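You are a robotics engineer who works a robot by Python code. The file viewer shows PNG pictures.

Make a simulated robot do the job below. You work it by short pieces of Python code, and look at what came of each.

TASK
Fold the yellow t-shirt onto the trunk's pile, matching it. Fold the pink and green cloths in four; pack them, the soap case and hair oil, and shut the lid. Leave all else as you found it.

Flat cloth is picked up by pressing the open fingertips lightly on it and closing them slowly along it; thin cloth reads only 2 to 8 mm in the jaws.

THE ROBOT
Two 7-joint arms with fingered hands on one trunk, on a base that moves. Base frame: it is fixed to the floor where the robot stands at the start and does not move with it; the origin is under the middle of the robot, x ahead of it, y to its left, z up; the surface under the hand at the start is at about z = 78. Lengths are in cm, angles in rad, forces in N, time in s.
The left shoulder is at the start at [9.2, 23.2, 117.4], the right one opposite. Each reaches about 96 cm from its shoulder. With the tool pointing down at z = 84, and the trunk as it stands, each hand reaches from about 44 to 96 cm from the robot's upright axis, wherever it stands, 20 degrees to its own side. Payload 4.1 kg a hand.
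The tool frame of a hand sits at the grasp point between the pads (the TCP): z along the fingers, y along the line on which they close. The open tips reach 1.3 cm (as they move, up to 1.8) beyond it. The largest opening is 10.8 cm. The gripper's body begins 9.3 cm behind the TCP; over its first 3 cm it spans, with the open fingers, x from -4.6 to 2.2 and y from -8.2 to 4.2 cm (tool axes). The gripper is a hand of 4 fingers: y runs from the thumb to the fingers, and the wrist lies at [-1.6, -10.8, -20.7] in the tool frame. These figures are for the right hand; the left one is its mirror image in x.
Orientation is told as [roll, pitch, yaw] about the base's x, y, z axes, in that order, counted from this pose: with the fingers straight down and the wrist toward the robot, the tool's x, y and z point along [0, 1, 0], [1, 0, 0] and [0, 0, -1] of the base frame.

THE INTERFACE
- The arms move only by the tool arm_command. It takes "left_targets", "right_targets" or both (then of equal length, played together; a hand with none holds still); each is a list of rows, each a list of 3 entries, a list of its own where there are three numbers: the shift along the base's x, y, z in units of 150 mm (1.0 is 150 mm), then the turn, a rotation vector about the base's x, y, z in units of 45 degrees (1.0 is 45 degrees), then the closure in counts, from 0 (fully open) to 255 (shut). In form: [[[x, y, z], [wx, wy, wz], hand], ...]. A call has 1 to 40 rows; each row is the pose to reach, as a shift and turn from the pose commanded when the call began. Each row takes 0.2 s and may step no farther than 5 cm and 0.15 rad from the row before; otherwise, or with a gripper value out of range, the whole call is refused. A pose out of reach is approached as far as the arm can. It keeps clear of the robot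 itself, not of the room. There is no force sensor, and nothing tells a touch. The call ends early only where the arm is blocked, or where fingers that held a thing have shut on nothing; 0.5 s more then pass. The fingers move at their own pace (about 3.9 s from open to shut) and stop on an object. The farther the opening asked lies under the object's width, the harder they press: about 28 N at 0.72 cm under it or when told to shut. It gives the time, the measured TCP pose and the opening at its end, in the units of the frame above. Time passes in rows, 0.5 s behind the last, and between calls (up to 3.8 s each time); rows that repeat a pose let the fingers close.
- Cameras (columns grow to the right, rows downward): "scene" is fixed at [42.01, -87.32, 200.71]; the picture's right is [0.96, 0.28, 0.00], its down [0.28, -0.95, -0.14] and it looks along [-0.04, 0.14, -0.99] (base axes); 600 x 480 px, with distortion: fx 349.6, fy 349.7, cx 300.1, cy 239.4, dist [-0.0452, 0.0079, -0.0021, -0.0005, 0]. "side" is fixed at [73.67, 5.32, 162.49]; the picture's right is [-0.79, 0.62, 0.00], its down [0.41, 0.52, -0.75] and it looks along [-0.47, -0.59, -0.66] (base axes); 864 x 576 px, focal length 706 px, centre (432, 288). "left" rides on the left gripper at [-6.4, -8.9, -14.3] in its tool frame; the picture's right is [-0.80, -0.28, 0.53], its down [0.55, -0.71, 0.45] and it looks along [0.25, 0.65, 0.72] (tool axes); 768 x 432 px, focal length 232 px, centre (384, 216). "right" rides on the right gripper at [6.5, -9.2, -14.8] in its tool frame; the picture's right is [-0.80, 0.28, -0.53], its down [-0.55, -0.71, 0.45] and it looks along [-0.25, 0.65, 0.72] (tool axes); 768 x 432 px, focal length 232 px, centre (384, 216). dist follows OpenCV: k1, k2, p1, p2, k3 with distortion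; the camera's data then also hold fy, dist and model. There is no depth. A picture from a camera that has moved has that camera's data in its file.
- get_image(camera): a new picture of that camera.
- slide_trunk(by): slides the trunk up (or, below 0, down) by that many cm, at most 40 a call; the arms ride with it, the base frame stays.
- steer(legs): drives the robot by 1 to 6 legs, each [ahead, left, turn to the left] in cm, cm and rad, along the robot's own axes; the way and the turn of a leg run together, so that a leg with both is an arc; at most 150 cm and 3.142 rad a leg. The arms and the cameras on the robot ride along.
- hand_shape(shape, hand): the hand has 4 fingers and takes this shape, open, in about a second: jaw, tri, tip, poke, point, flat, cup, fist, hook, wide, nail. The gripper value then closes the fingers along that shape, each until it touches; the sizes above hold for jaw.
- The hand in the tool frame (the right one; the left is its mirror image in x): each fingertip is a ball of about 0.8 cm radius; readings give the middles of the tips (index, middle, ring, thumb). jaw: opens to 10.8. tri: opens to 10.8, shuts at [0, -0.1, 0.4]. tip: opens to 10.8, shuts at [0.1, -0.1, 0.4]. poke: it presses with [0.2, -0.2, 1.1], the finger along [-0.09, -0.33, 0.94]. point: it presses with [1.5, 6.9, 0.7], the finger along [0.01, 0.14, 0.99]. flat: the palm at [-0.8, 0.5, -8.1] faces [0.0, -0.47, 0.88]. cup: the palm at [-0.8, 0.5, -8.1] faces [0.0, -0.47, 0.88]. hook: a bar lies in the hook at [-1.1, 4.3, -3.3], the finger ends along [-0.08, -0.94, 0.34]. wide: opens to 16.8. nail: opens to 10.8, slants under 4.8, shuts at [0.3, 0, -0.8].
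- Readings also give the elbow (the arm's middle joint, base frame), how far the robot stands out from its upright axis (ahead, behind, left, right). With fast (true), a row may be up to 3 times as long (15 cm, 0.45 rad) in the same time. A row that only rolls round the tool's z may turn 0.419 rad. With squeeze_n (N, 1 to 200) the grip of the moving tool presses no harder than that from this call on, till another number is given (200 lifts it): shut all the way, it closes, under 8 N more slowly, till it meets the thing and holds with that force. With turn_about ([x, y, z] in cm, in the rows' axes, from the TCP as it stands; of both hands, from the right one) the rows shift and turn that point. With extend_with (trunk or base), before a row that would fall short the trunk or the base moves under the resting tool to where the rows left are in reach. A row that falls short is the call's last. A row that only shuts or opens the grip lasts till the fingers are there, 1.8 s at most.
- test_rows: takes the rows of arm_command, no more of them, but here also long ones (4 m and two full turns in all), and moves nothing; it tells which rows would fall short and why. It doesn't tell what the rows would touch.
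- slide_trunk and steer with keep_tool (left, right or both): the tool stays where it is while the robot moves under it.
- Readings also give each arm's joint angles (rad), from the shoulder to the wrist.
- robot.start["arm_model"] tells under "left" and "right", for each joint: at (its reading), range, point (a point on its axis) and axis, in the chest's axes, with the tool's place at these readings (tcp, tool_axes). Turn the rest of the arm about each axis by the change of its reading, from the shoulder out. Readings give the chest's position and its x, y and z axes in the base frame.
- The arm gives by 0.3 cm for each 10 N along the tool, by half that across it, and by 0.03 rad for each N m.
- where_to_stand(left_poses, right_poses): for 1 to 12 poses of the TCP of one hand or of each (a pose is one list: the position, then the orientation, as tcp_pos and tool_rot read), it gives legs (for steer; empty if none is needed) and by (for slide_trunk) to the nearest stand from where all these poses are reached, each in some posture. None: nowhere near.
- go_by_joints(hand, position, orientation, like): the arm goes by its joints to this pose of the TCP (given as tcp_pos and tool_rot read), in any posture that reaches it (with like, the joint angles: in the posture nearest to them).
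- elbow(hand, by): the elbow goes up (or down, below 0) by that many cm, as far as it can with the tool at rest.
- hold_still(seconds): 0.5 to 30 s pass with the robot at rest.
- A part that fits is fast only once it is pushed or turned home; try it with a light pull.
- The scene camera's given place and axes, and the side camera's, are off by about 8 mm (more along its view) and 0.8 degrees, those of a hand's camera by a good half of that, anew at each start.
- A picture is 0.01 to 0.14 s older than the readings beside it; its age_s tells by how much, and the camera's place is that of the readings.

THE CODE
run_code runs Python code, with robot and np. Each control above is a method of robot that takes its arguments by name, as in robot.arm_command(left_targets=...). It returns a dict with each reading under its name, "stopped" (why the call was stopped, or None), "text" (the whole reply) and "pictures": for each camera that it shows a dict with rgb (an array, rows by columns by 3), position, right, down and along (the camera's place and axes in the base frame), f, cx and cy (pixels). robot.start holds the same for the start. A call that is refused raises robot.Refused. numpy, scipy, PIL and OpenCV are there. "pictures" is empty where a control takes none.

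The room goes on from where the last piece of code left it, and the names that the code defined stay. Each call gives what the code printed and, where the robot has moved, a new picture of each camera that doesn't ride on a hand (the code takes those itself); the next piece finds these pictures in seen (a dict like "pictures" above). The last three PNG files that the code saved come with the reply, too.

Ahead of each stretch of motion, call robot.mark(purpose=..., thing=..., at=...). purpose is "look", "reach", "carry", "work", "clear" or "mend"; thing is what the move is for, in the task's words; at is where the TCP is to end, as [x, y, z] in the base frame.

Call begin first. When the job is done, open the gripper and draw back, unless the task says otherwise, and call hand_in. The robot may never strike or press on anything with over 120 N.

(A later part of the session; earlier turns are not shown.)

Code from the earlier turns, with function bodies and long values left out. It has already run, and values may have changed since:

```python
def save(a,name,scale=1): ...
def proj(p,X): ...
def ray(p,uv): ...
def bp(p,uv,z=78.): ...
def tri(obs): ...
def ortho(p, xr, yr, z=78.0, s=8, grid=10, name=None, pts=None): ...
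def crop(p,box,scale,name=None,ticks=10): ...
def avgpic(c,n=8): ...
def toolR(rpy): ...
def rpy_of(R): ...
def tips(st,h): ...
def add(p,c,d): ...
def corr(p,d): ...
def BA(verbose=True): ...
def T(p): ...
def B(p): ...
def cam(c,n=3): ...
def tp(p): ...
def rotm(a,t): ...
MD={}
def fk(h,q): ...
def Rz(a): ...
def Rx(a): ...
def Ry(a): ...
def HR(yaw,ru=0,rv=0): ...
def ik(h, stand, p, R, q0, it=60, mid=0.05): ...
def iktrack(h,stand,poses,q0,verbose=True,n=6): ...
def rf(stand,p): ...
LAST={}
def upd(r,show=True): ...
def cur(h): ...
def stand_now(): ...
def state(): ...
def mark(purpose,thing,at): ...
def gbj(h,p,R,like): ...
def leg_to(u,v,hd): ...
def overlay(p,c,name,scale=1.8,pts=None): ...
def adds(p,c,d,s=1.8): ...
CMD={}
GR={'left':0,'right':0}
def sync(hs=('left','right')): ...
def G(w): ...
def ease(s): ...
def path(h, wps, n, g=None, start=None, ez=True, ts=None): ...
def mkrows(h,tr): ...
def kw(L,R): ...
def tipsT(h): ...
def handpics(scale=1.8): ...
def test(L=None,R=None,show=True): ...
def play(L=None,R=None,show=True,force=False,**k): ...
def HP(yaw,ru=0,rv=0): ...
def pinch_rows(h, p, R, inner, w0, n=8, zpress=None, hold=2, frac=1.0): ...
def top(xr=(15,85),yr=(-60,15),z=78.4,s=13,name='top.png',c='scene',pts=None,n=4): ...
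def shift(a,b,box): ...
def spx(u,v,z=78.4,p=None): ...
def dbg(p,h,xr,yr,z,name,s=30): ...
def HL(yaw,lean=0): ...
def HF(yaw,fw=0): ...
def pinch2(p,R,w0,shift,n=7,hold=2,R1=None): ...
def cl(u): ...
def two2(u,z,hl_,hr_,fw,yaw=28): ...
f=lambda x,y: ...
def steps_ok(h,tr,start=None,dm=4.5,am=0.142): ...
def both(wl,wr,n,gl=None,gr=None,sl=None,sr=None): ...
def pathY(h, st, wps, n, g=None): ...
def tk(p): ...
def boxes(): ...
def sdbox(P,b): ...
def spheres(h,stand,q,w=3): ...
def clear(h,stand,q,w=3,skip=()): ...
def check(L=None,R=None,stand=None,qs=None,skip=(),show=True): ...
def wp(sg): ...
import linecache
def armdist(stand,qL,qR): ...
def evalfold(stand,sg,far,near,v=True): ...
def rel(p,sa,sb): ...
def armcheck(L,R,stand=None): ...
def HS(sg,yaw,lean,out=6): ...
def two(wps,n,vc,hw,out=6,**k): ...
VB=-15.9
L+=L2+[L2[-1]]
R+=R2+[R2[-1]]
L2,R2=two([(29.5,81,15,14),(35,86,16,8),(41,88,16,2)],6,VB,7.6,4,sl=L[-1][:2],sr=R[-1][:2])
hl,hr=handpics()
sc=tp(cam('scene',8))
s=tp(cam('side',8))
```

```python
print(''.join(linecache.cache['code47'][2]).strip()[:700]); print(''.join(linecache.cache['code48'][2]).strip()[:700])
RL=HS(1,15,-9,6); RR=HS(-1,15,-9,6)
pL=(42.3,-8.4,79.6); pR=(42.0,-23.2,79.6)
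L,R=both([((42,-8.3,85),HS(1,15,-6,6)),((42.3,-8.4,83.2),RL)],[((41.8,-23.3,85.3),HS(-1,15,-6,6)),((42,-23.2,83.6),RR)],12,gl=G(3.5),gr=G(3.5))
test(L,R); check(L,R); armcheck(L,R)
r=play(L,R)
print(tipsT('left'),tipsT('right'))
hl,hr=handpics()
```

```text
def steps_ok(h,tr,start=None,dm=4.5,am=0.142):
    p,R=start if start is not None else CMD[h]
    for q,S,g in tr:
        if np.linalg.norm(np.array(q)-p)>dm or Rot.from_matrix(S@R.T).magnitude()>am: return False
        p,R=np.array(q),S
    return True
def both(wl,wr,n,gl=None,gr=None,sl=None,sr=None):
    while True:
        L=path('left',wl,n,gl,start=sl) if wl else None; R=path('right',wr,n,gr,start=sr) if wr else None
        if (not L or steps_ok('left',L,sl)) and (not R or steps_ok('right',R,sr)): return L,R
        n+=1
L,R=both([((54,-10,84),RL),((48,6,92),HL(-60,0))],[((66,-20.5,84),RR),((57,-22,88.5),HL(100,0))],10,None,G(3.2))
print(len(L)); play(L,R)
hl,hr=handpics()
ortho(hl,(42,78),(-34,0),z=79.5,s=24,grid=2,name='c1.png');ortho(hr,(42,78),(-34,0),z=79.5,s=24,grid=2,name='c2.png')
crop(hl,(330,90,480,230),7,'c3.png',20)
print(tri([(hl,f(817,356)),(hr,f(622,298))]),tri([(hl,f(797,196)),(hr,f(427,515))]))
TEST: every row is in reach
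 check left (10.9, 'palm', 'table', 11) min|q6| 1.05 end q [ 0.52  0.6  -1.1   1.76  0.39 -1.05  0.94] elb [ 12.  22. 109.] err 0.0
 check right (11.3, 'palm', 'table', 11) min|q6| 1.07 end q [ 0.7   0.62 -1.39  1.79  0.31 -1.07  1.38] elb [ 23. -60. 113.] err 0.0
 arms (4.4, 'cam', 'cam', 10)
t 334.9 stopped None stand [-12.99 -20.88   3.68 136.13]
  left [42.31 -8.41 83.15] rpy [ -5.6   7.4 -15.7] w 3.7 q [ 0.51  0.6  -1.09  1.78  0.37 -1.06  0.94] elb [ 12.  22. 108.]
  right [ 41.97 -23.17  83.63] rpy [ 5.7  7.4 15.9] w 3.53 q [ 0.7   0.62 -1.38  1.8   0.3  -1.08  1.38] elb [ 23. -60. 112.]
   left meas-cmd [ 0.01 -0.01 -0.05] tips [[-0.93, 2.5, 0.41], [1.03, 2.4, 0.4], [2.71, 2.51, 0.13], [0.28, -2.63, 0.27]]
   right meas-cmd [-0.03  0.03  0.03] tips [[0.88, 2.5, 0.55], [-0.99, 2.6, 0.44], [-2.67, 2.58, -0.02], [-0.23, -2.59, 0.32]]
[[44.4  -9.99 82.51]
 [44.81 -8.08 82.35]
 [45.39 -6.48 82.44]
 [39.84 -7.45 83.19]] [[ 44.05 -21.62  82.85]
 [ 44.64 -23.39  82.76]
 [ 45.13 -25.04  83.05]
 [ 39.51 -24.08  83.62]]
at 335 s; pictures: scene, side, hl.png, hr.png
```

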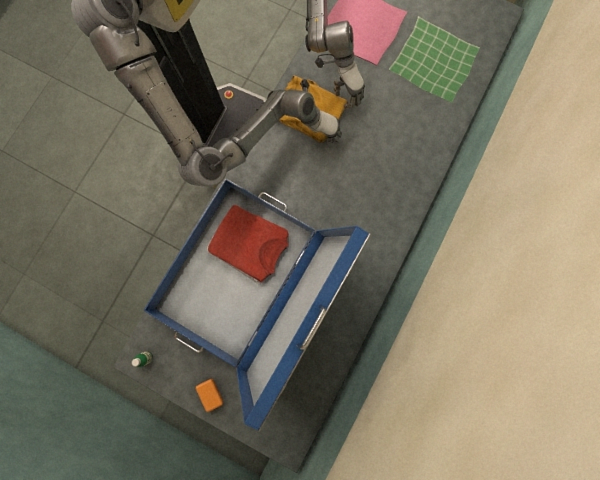

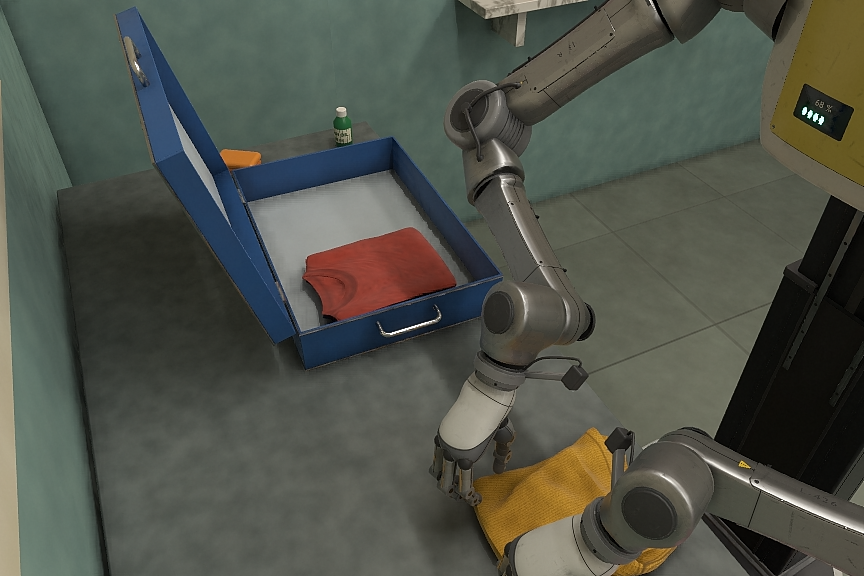

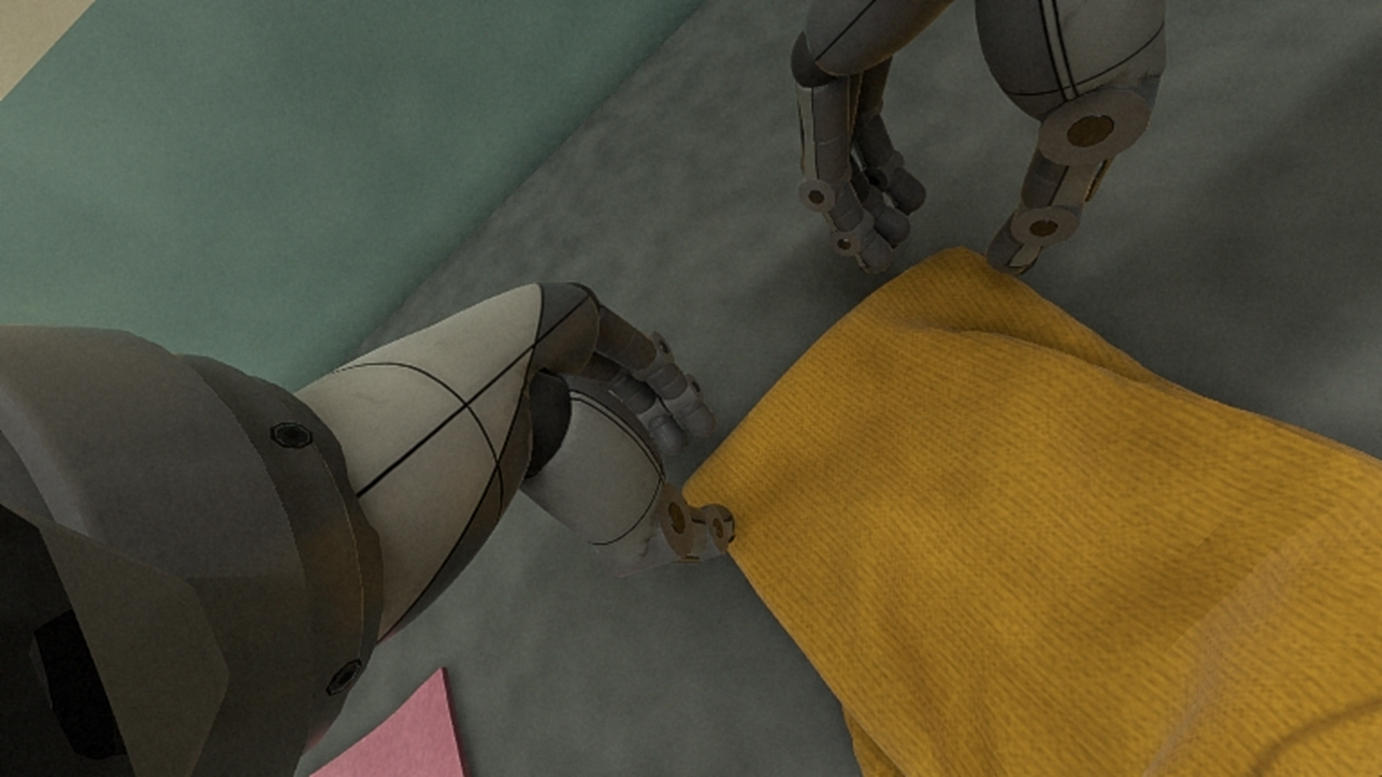

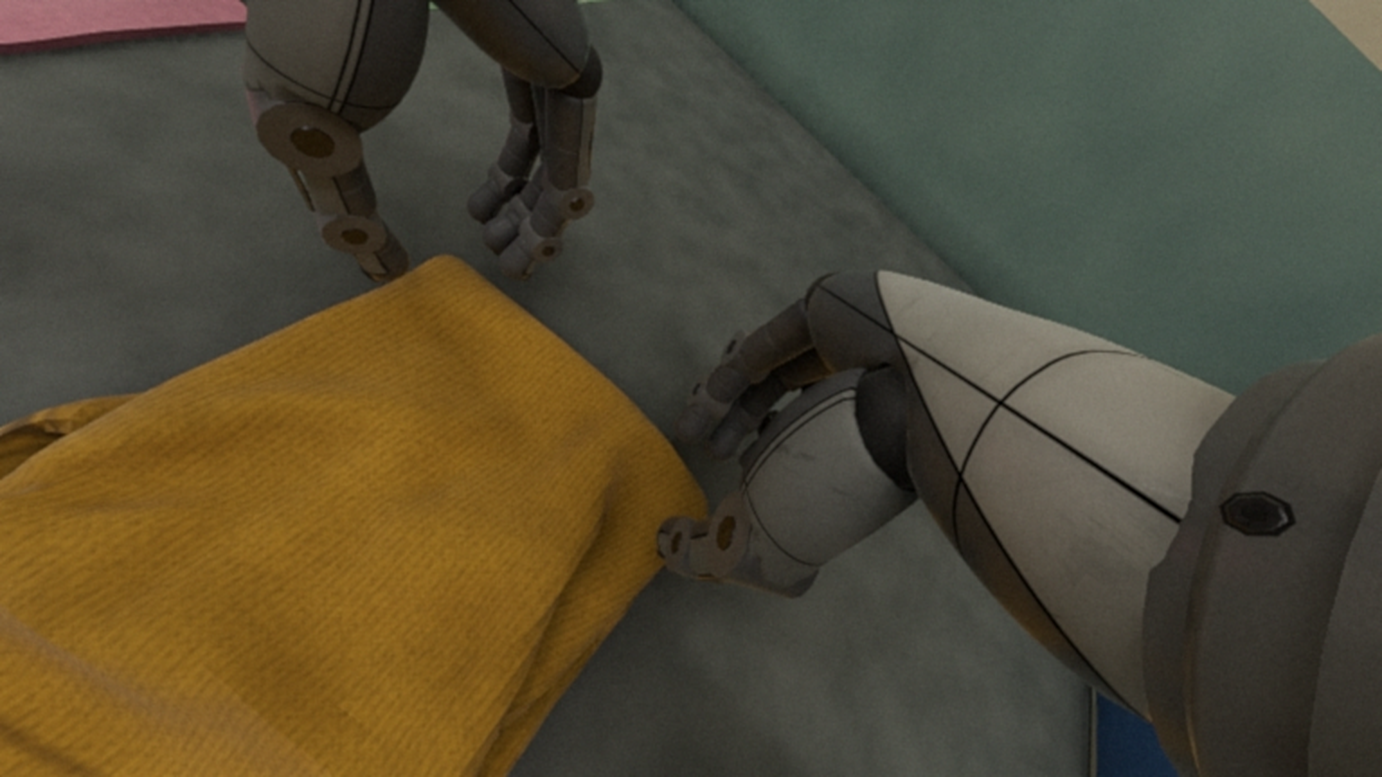

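```python
pL=(42.7,-8.9,79.6); pR=(42.5,-22.7,79.6)
L,R=both([((42.7,-8.8,81.8),RL),(pL,RL)],[((42.6,-22.8,82),RR),(pR,RR)],5)
L+=pinch2(pL,RL,3.5,-1.4,n=9); R+=pinch2(pR,RR,3.5,-1.4,n=9)
r=play(L,R,squeeze_n=18)
hl,hr=handpics()
```

```text
t 339.1 stopped None stand [-12.99 -20.88   3.68 136.13]
  left [41.42 -8.56 79.71] rpy [ -5.7   7.3 -15.7] w 0.78 q [ 0.47  0.56 -1.1   1.7   0.32 -0.99  0.94] elb [ 11.  21. 107.]
  right [ 41.12 -23.05  79.73] rpy [ 5.7  7.3 15.9] w 0.92 q [ 0.65  0.58 -1.4   1.71  0.24 -1.01  1.39] elb [ 21. -59. 110.]
   left meas-cmd [ 0.06 -0.04  0.11] tips [[-0.8, 1.04, 0.51], [0.99, 1.18, 0.43], [2.83, 0.68, -0.02], [-0.21, -0.71, 0.11]]
   right meas-cmd [-0.03  0.03  0.13] tips [[0.86, 1.22, 0.43], [-1.07, 1.3, 0.41], [-2.72, 0.76, -0.04], [0.16, -0.78, 0.09]]
at 340 s; pictures: scene, side, hl.png, hr.png
```

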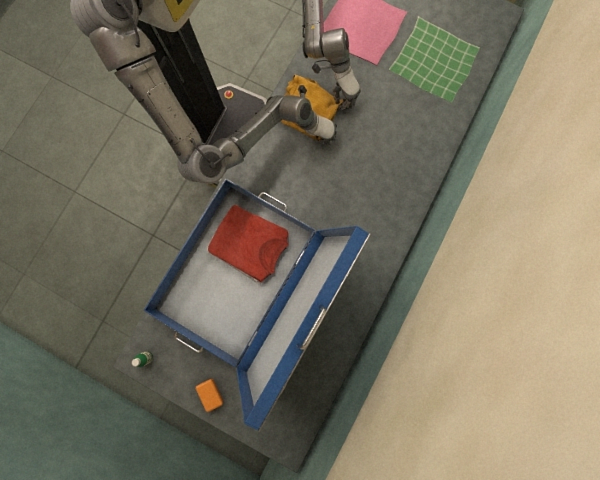

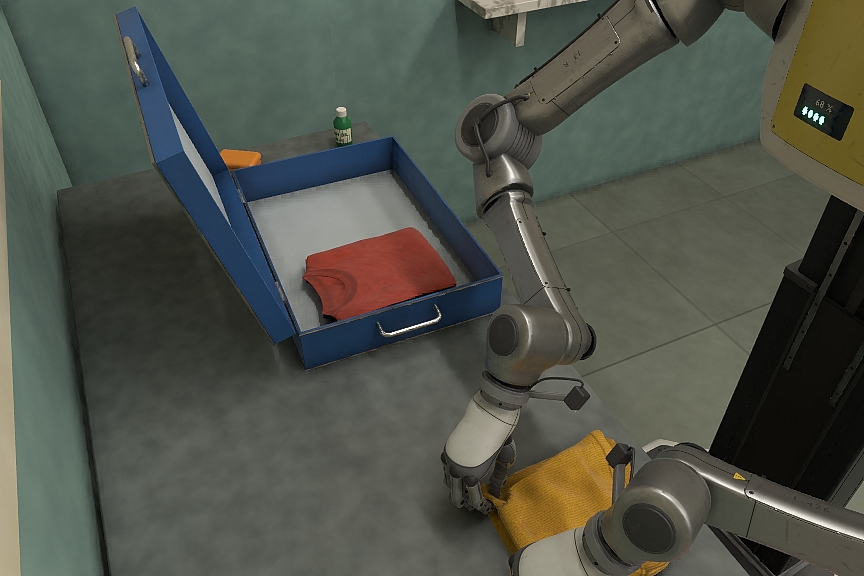

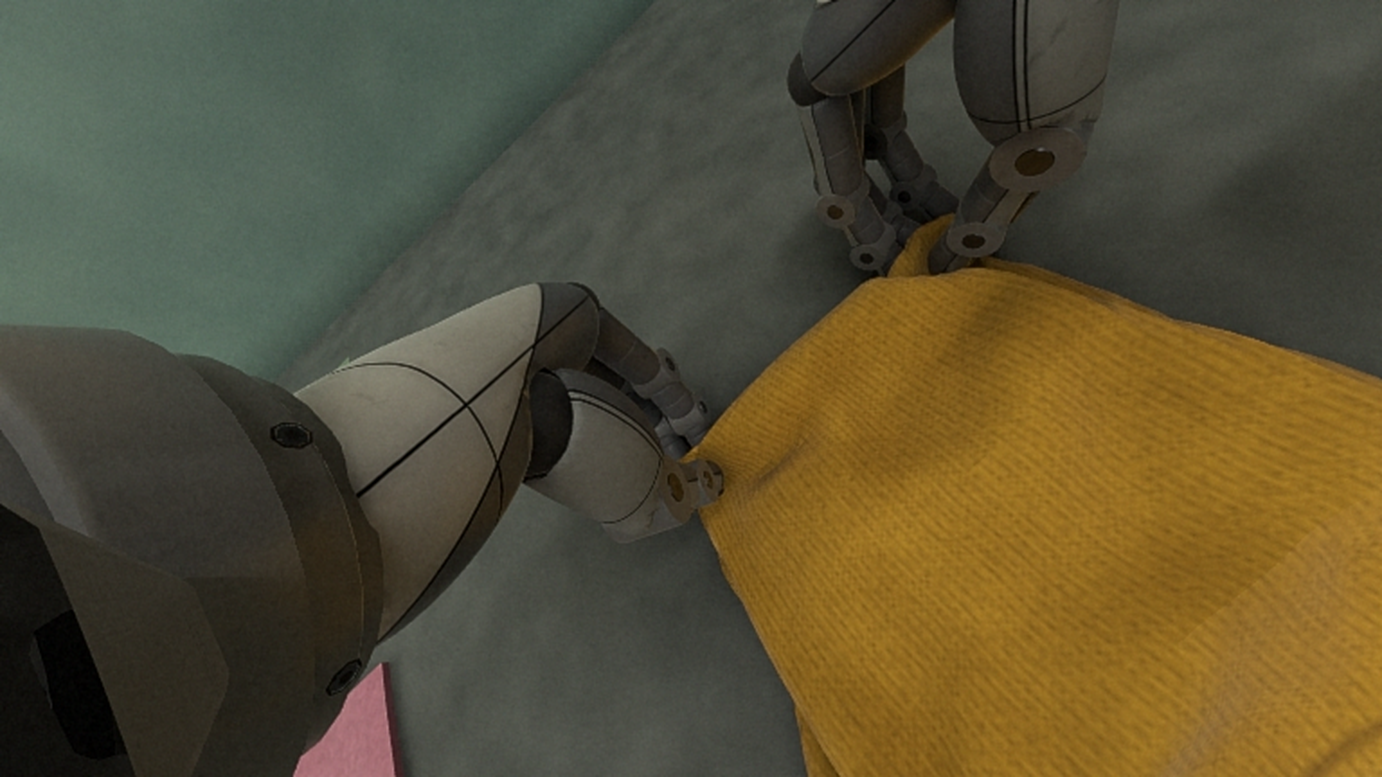

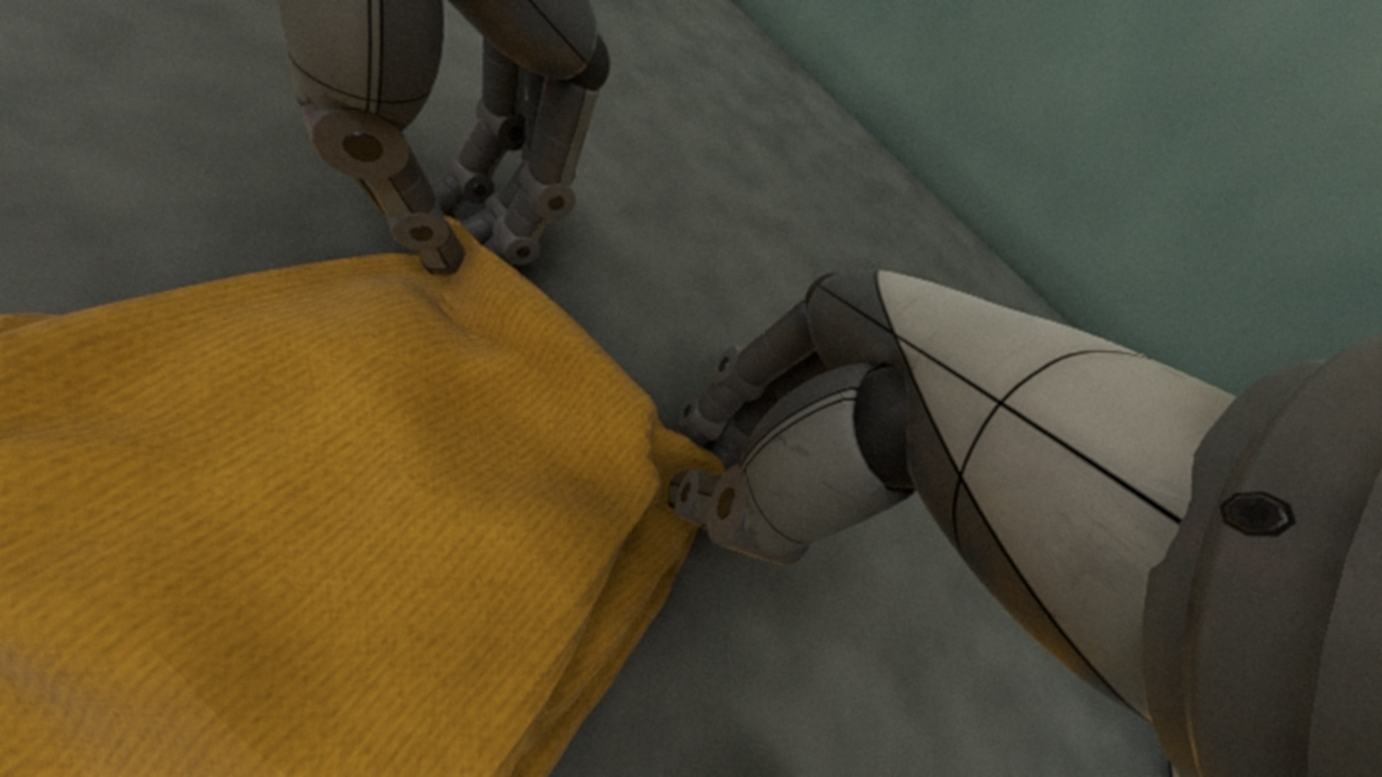

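```python
import linecache
s=tp(cam('side',8)); sc=tp(cam('scene',8))
save(s['rgb'],'side.png',1.3); save(sc['rgb'],'scene.png',1.8)
```

```text
at 346 s; pictures: side.png, scene.png
```

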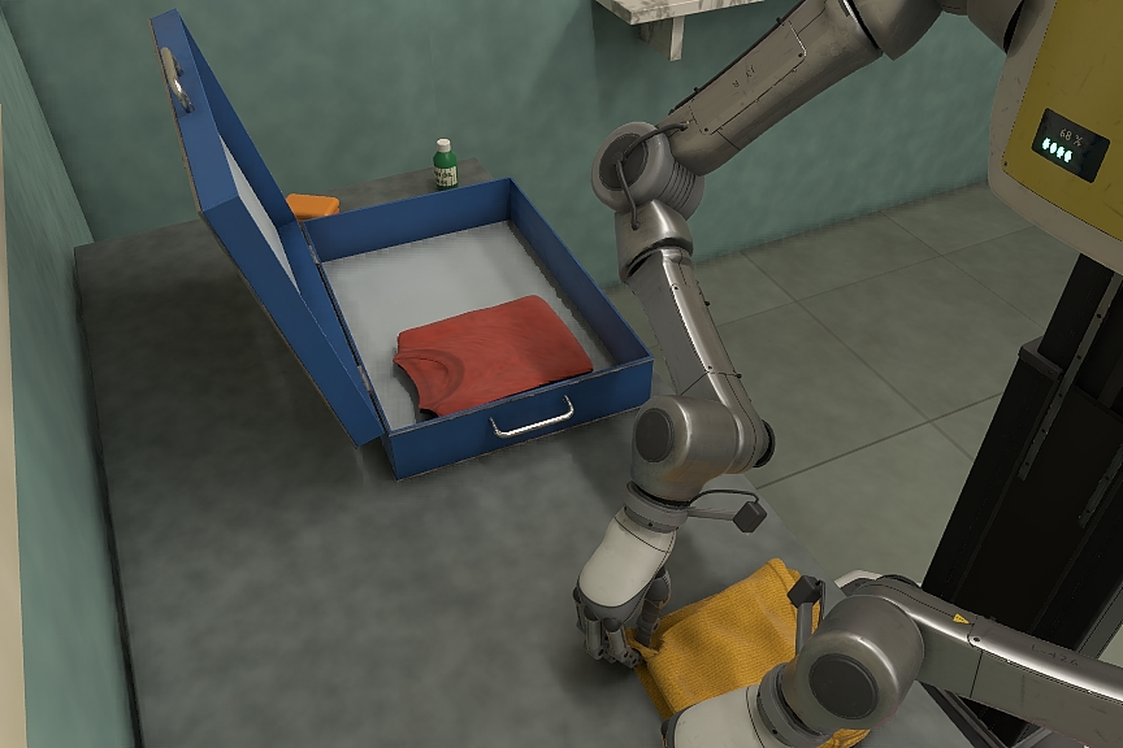

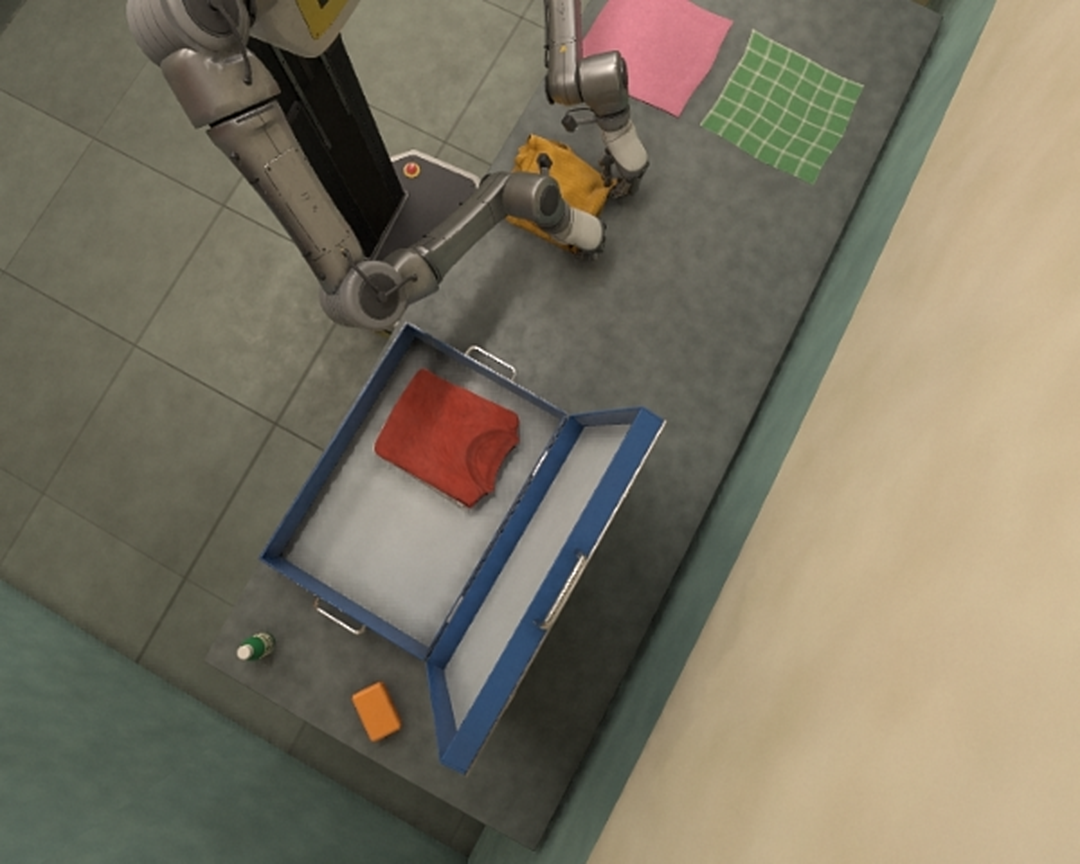

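```python
print(CMD['left'][0],CMD['right'][0],GR,stand_now())
mark('carry','yellow t-shirt',(28.8,-70.1,85))
vc=(CMD['left'][0][1]+CMD['right'][0][1])/2; hw=(CMD['left'][0][1]-CMD['right'][0][1])/2; print(vc,hw)
L,R=two([(41.2,86,15,-9)],5,vc,hw+.05)
play(L,R)
hl,hr=handpics()
s=tp(cam('side',4)); save(s['rgb'],'side.png',1.3)
```

```text
[41.35 -8.52 79.6 ] [ 41.15 -23.08  79.6 ] {'left': 255.0, 'right': 255.0} (np.float64(-12.987149359000858), np.float64(-20.876274847946494), np.float64(3.6753794983937467), 136.13)
-15.799999999999999 7.282002299309996
t 347.3 stopped None stand [-12.99 -20.88   3.68 136.14]
  left [41.17 -8.44 85.97] rpy [ -5.6   7.4 -15.6] w 0.34 q [ 0.51  0.63 -1.08  1.88  0.38 -1.13  0.96] elb [ 12.  23. 109.]
  right [ 41.22 -23.07  86.02] rpy [ 5.7  7.4 15.9] w 0.8 q [ 0.71  0.65 -1.37  1.89  0.32 -1.14  1.39] elb [ 23. -61. 113.]
   left meas-cmd [-0.03  0.03 -0.03] tips [[-0.78, 1.13, 0.49], [1.02, 1.16, 0.47], [2.84, 0.27, -0.1], [-0.23, -0.58, 0.15]]
   right meas-cmd [0.02 0.06 0.02] tips [[0.86, 1.22, 0.43], [-1.02, 1.2, 0.31], [-2.68, 0.58, -0.01], [0.12, -0.66, 0.06]]
at 347 s; pictures: scene, side, hl.png, hr.png, side.png
```

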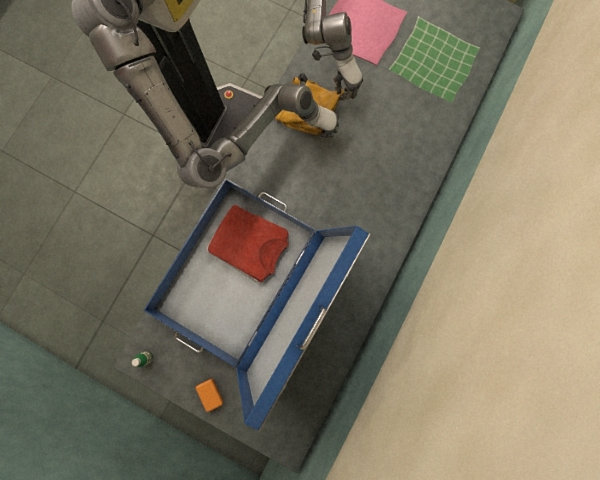

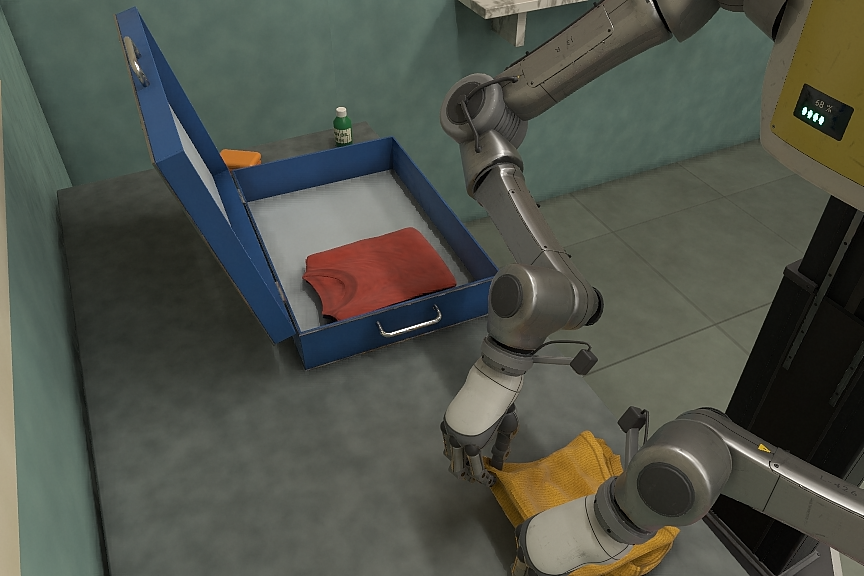

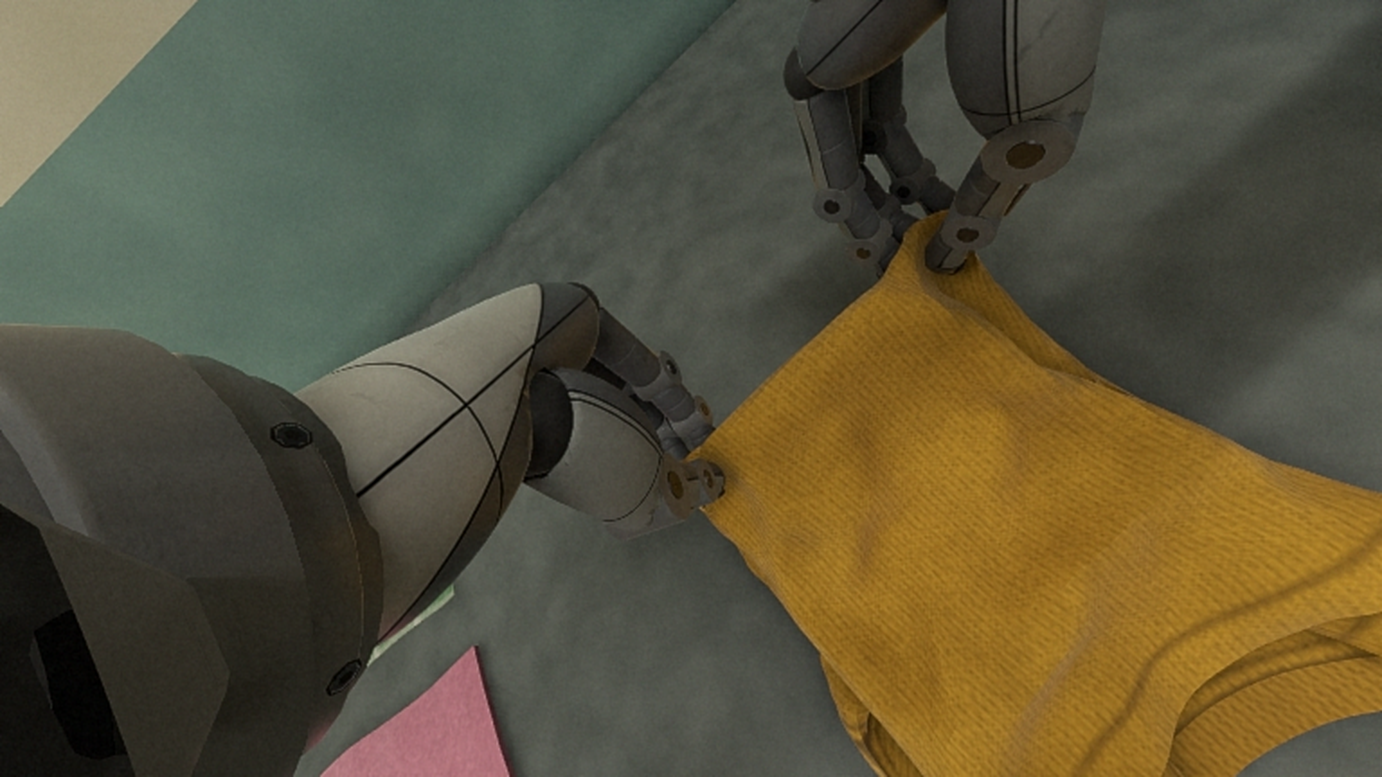

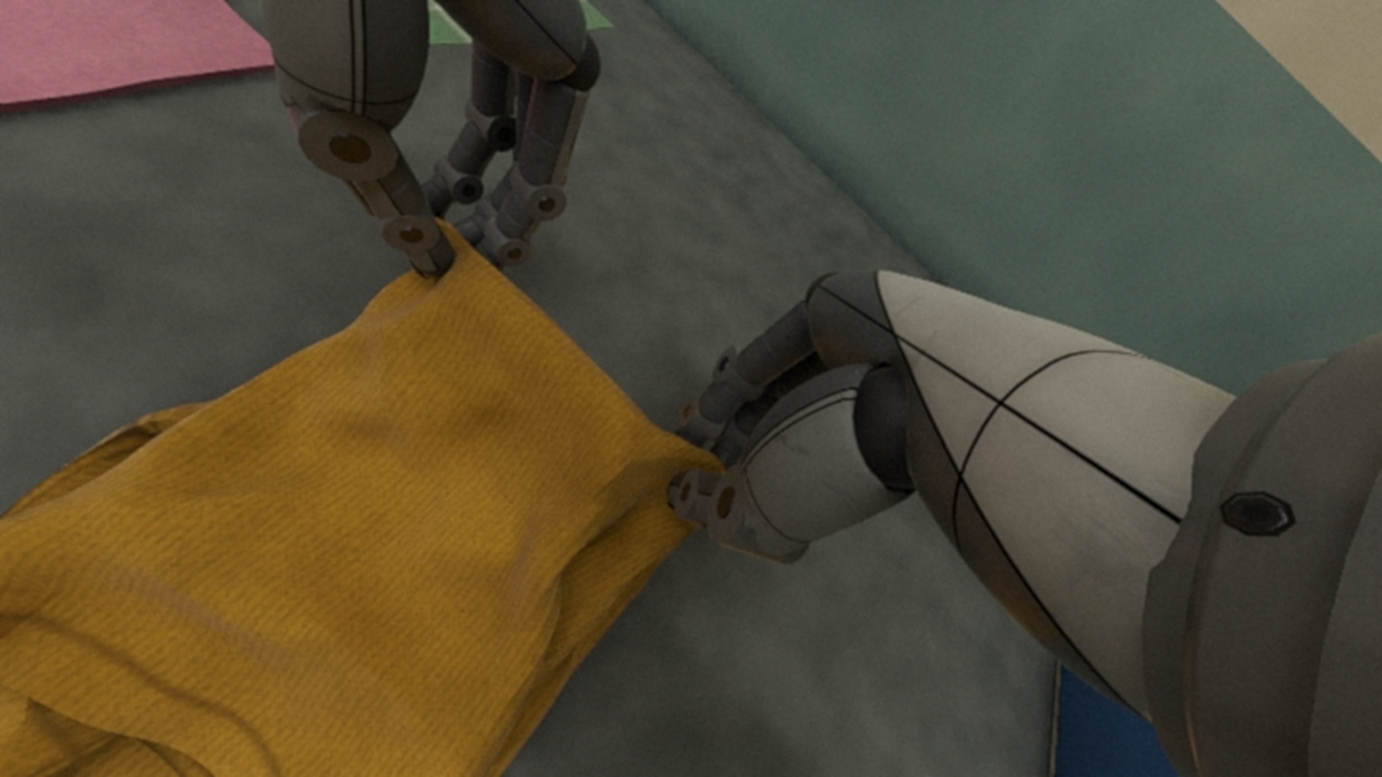

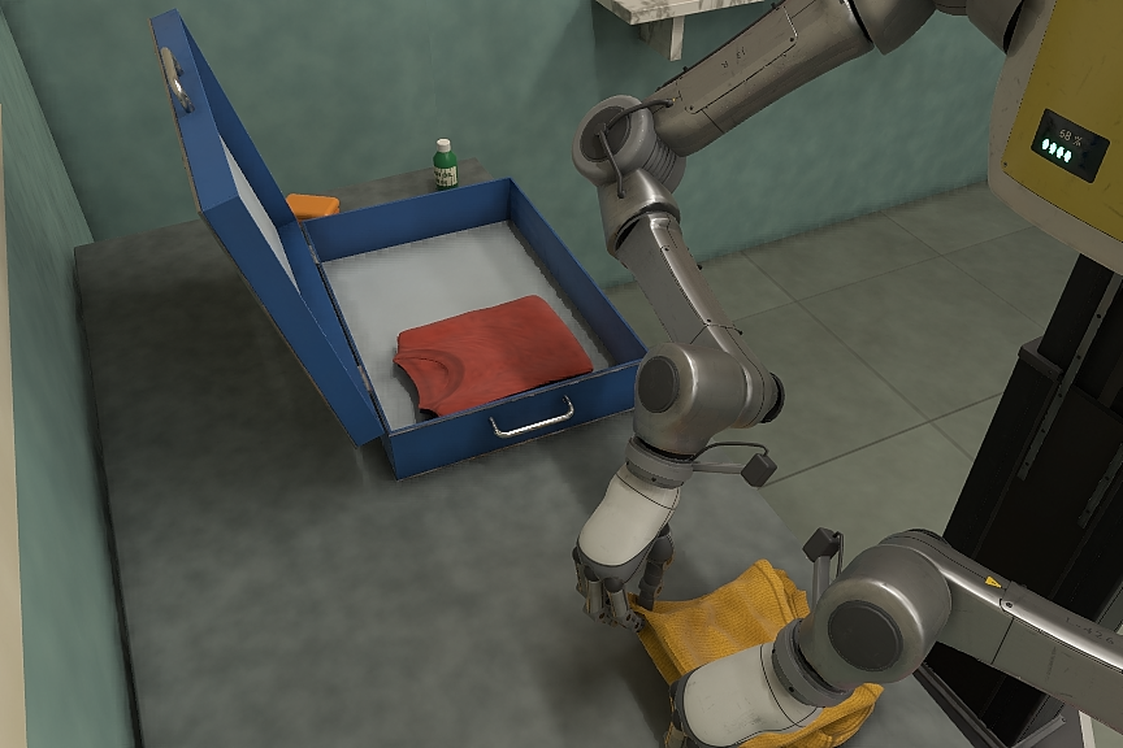

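```python
print(MD['left']['rg'])
L,R=two([(39,97,15,-2),(39.5,106,15,5),(41,113,15,10)],14,vc,hw+.1)
ok=test(L,R); check(L,R); armcheck(L,R)
if ok:
    play(L,R)
    hl,hr=handpics()
    s=tp(cam('side',4)); save(s['rgb'],'side.png',1.3)
```

```text
[[-1.15  2.97]
 [-0.4   2.57]
 [-2.57  2.57]
 [ 0.03  2.51]
 [-2.86  2.86]
 [-2.01  2.01]
 [-3.    3.  ]]
TEST: every row is in reach
 check left (14.5, 'palm', 'table', 0) min|q6| 1.14 end q [ 0.68  0.79 -0.86  2.42  0.41 -1.47  1.12] elb [ 16.  27. 117.] err 0.0
 check right (14.5, 'palm', 'table', 0) min|q6| 1.15 end q [ 0.92  0.8  -1.17  2.43  0.33 -1.56  1.5 ] elb [ 27. -63. 122.] err 0.0
 arms (4.3, 'cam', 'cam', 0)
t 350.6 stopped None stand [-12.99 -20.88   3.68 136.11]
  left [ 41.04  -8.42 113.01] rpy [ -6.  -11.5 -13.8] w 0.27 q [ 0.68  0.79 -0.85  2.44  0.4  -1.48  1.13] elb [ 16.  27. 116.]
  right [ 41.06 -23.18 113.01] rpy [  5.8 -11.5  13.9] w 0.76 q [ 0.93  0.8  -1.18  2.44  0.33 -1.58  1.51] elb [ 27. -63. 122.]
   left meas-cmd [ 0.04 -0.    0.01] tips [[-1.06, 1.15, 0.48], [1.06, 1.15, 0.47], [2.84, 0.27, -0.1], [-0.23, -0.58, 0.15]]
   right meas-cmd [0.06 0.   0.01] tips [[0.83, 1.22, 0.35], [-1.02, 1.36, 0.38], [-2.68, 0.58, -0.01], [0.16, -0.63, 0.09]]
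at 351 s; pictures: scene, side, hl.png, hr.png, side.png
```

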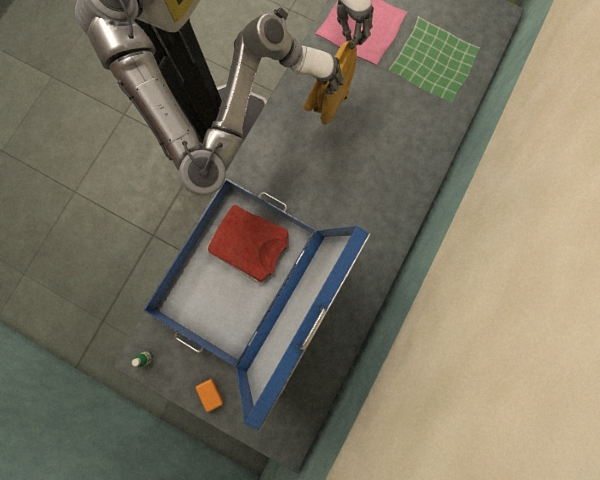

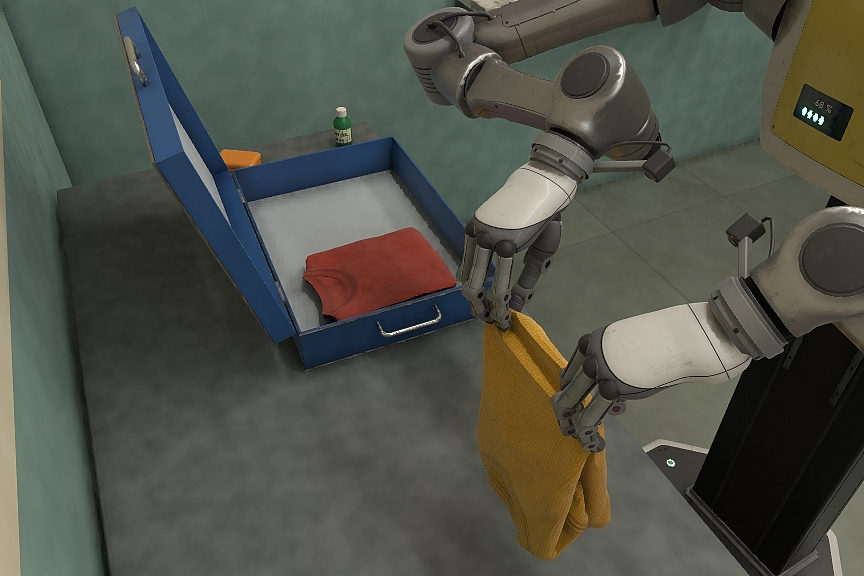

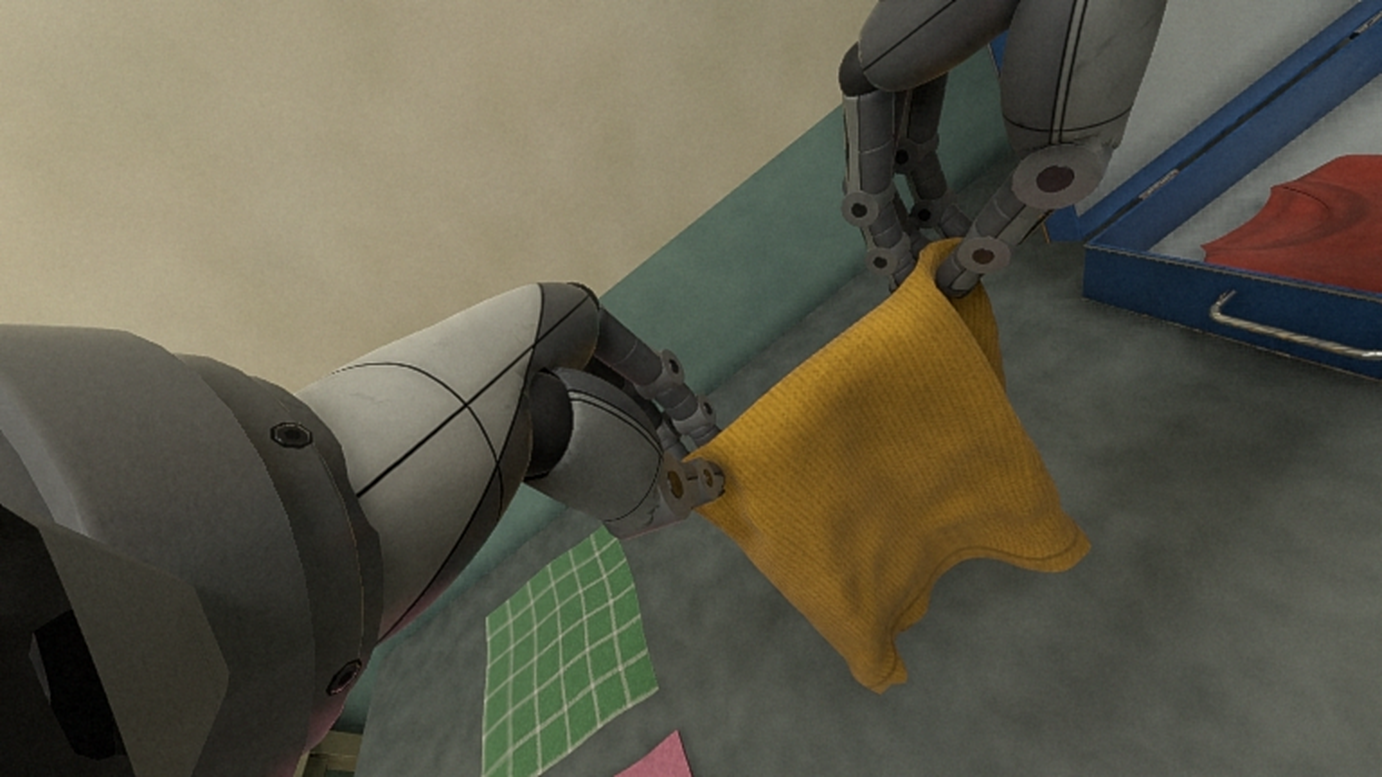

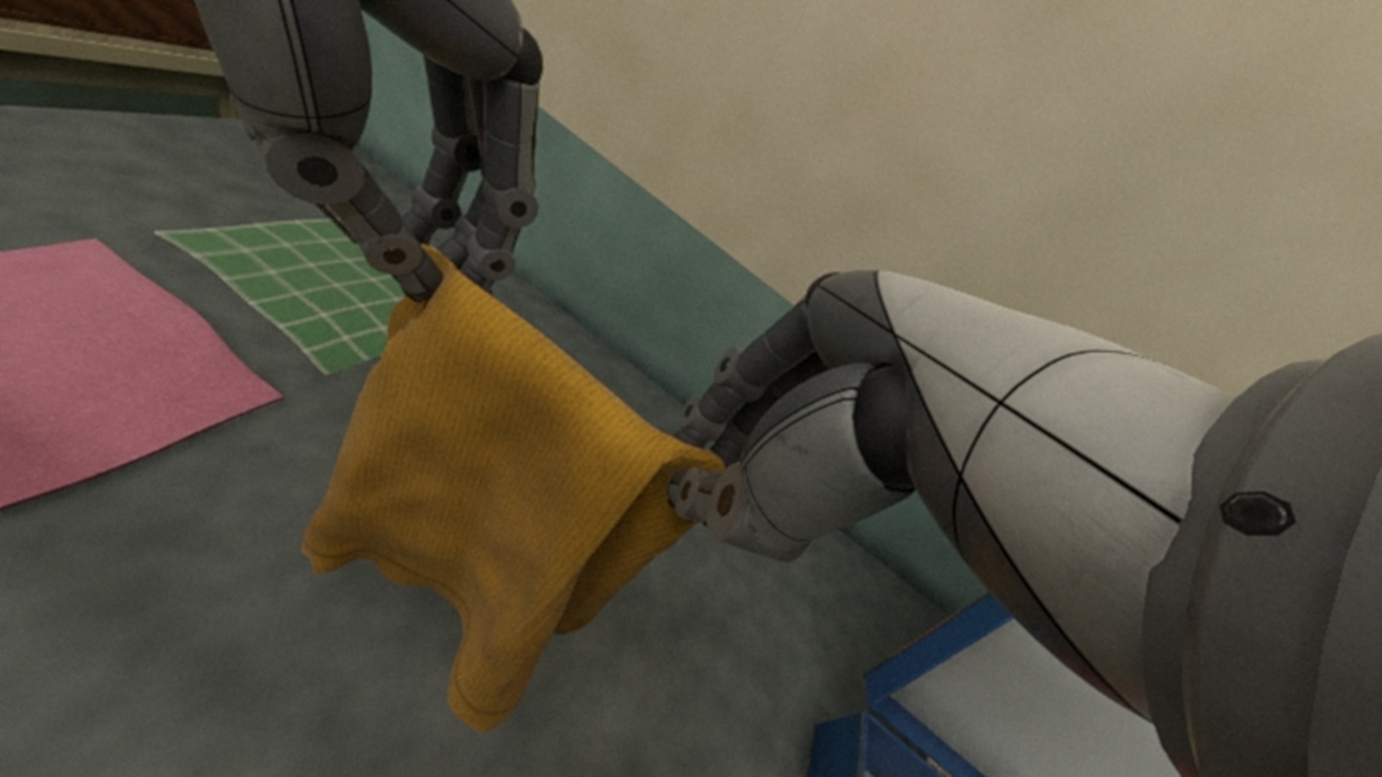

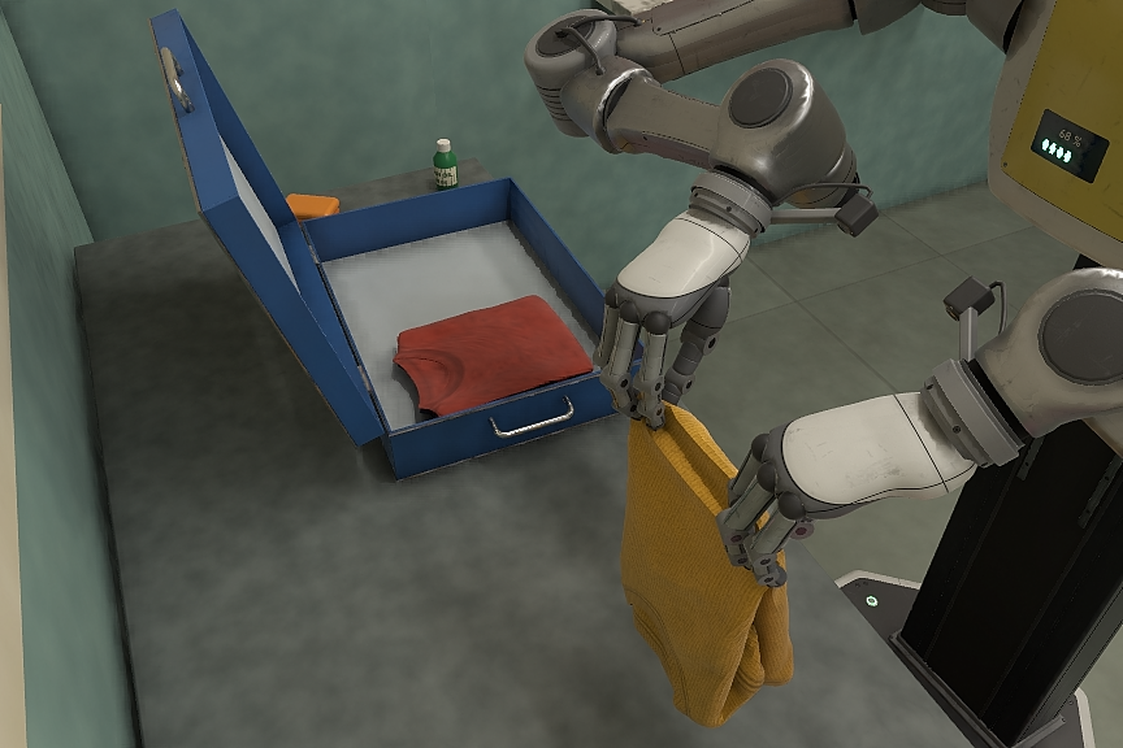

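```python
print(LAST['time'],stand_now(),cur('left')[0],cur('right')[0],LAST['left_width'],LAST['right_width'])
s=tp(cam('side',6)); sc=tp(cam('scene',8))
crop(s,(440,280,680,576),3.5,'a.png',20); crop(sc,(280,20,380,140),8,'b.png',10)
hl,hr=handpics()
f=lambda x,y:(x/1.8,y/1.8)
print('hem R corner',tri([(hl,f(1088,545)),(hr,f(480,728))]))
print('hem L corner',tri([(hl,f(878,690)),(hr,f(305,550))]))
crop(s,(440,280,680,576),3.5,'a.png',20); crop(sc,(280,20,380,140),8,'b.png',10)
```

```text
350.6 (np.float64(-12.987149359000858), np.float64(-20.876274847946494), np.float64(3.6753794983937467), 136.11) [ 41.04  -8.42 113.01] [ 41.06 -23.18 113.01] 0.27 0.76
hem R corner (array([ 34.07, -23.19,  94.44]), [0.04574242489449568, 0.04574242489449266])
hem L corner (array([35.73, -7.75, 91.76]), [0.032079094970158234, 0.03207909497016355])
at 351 s; pictures: hr.png, a.png, b.png
```

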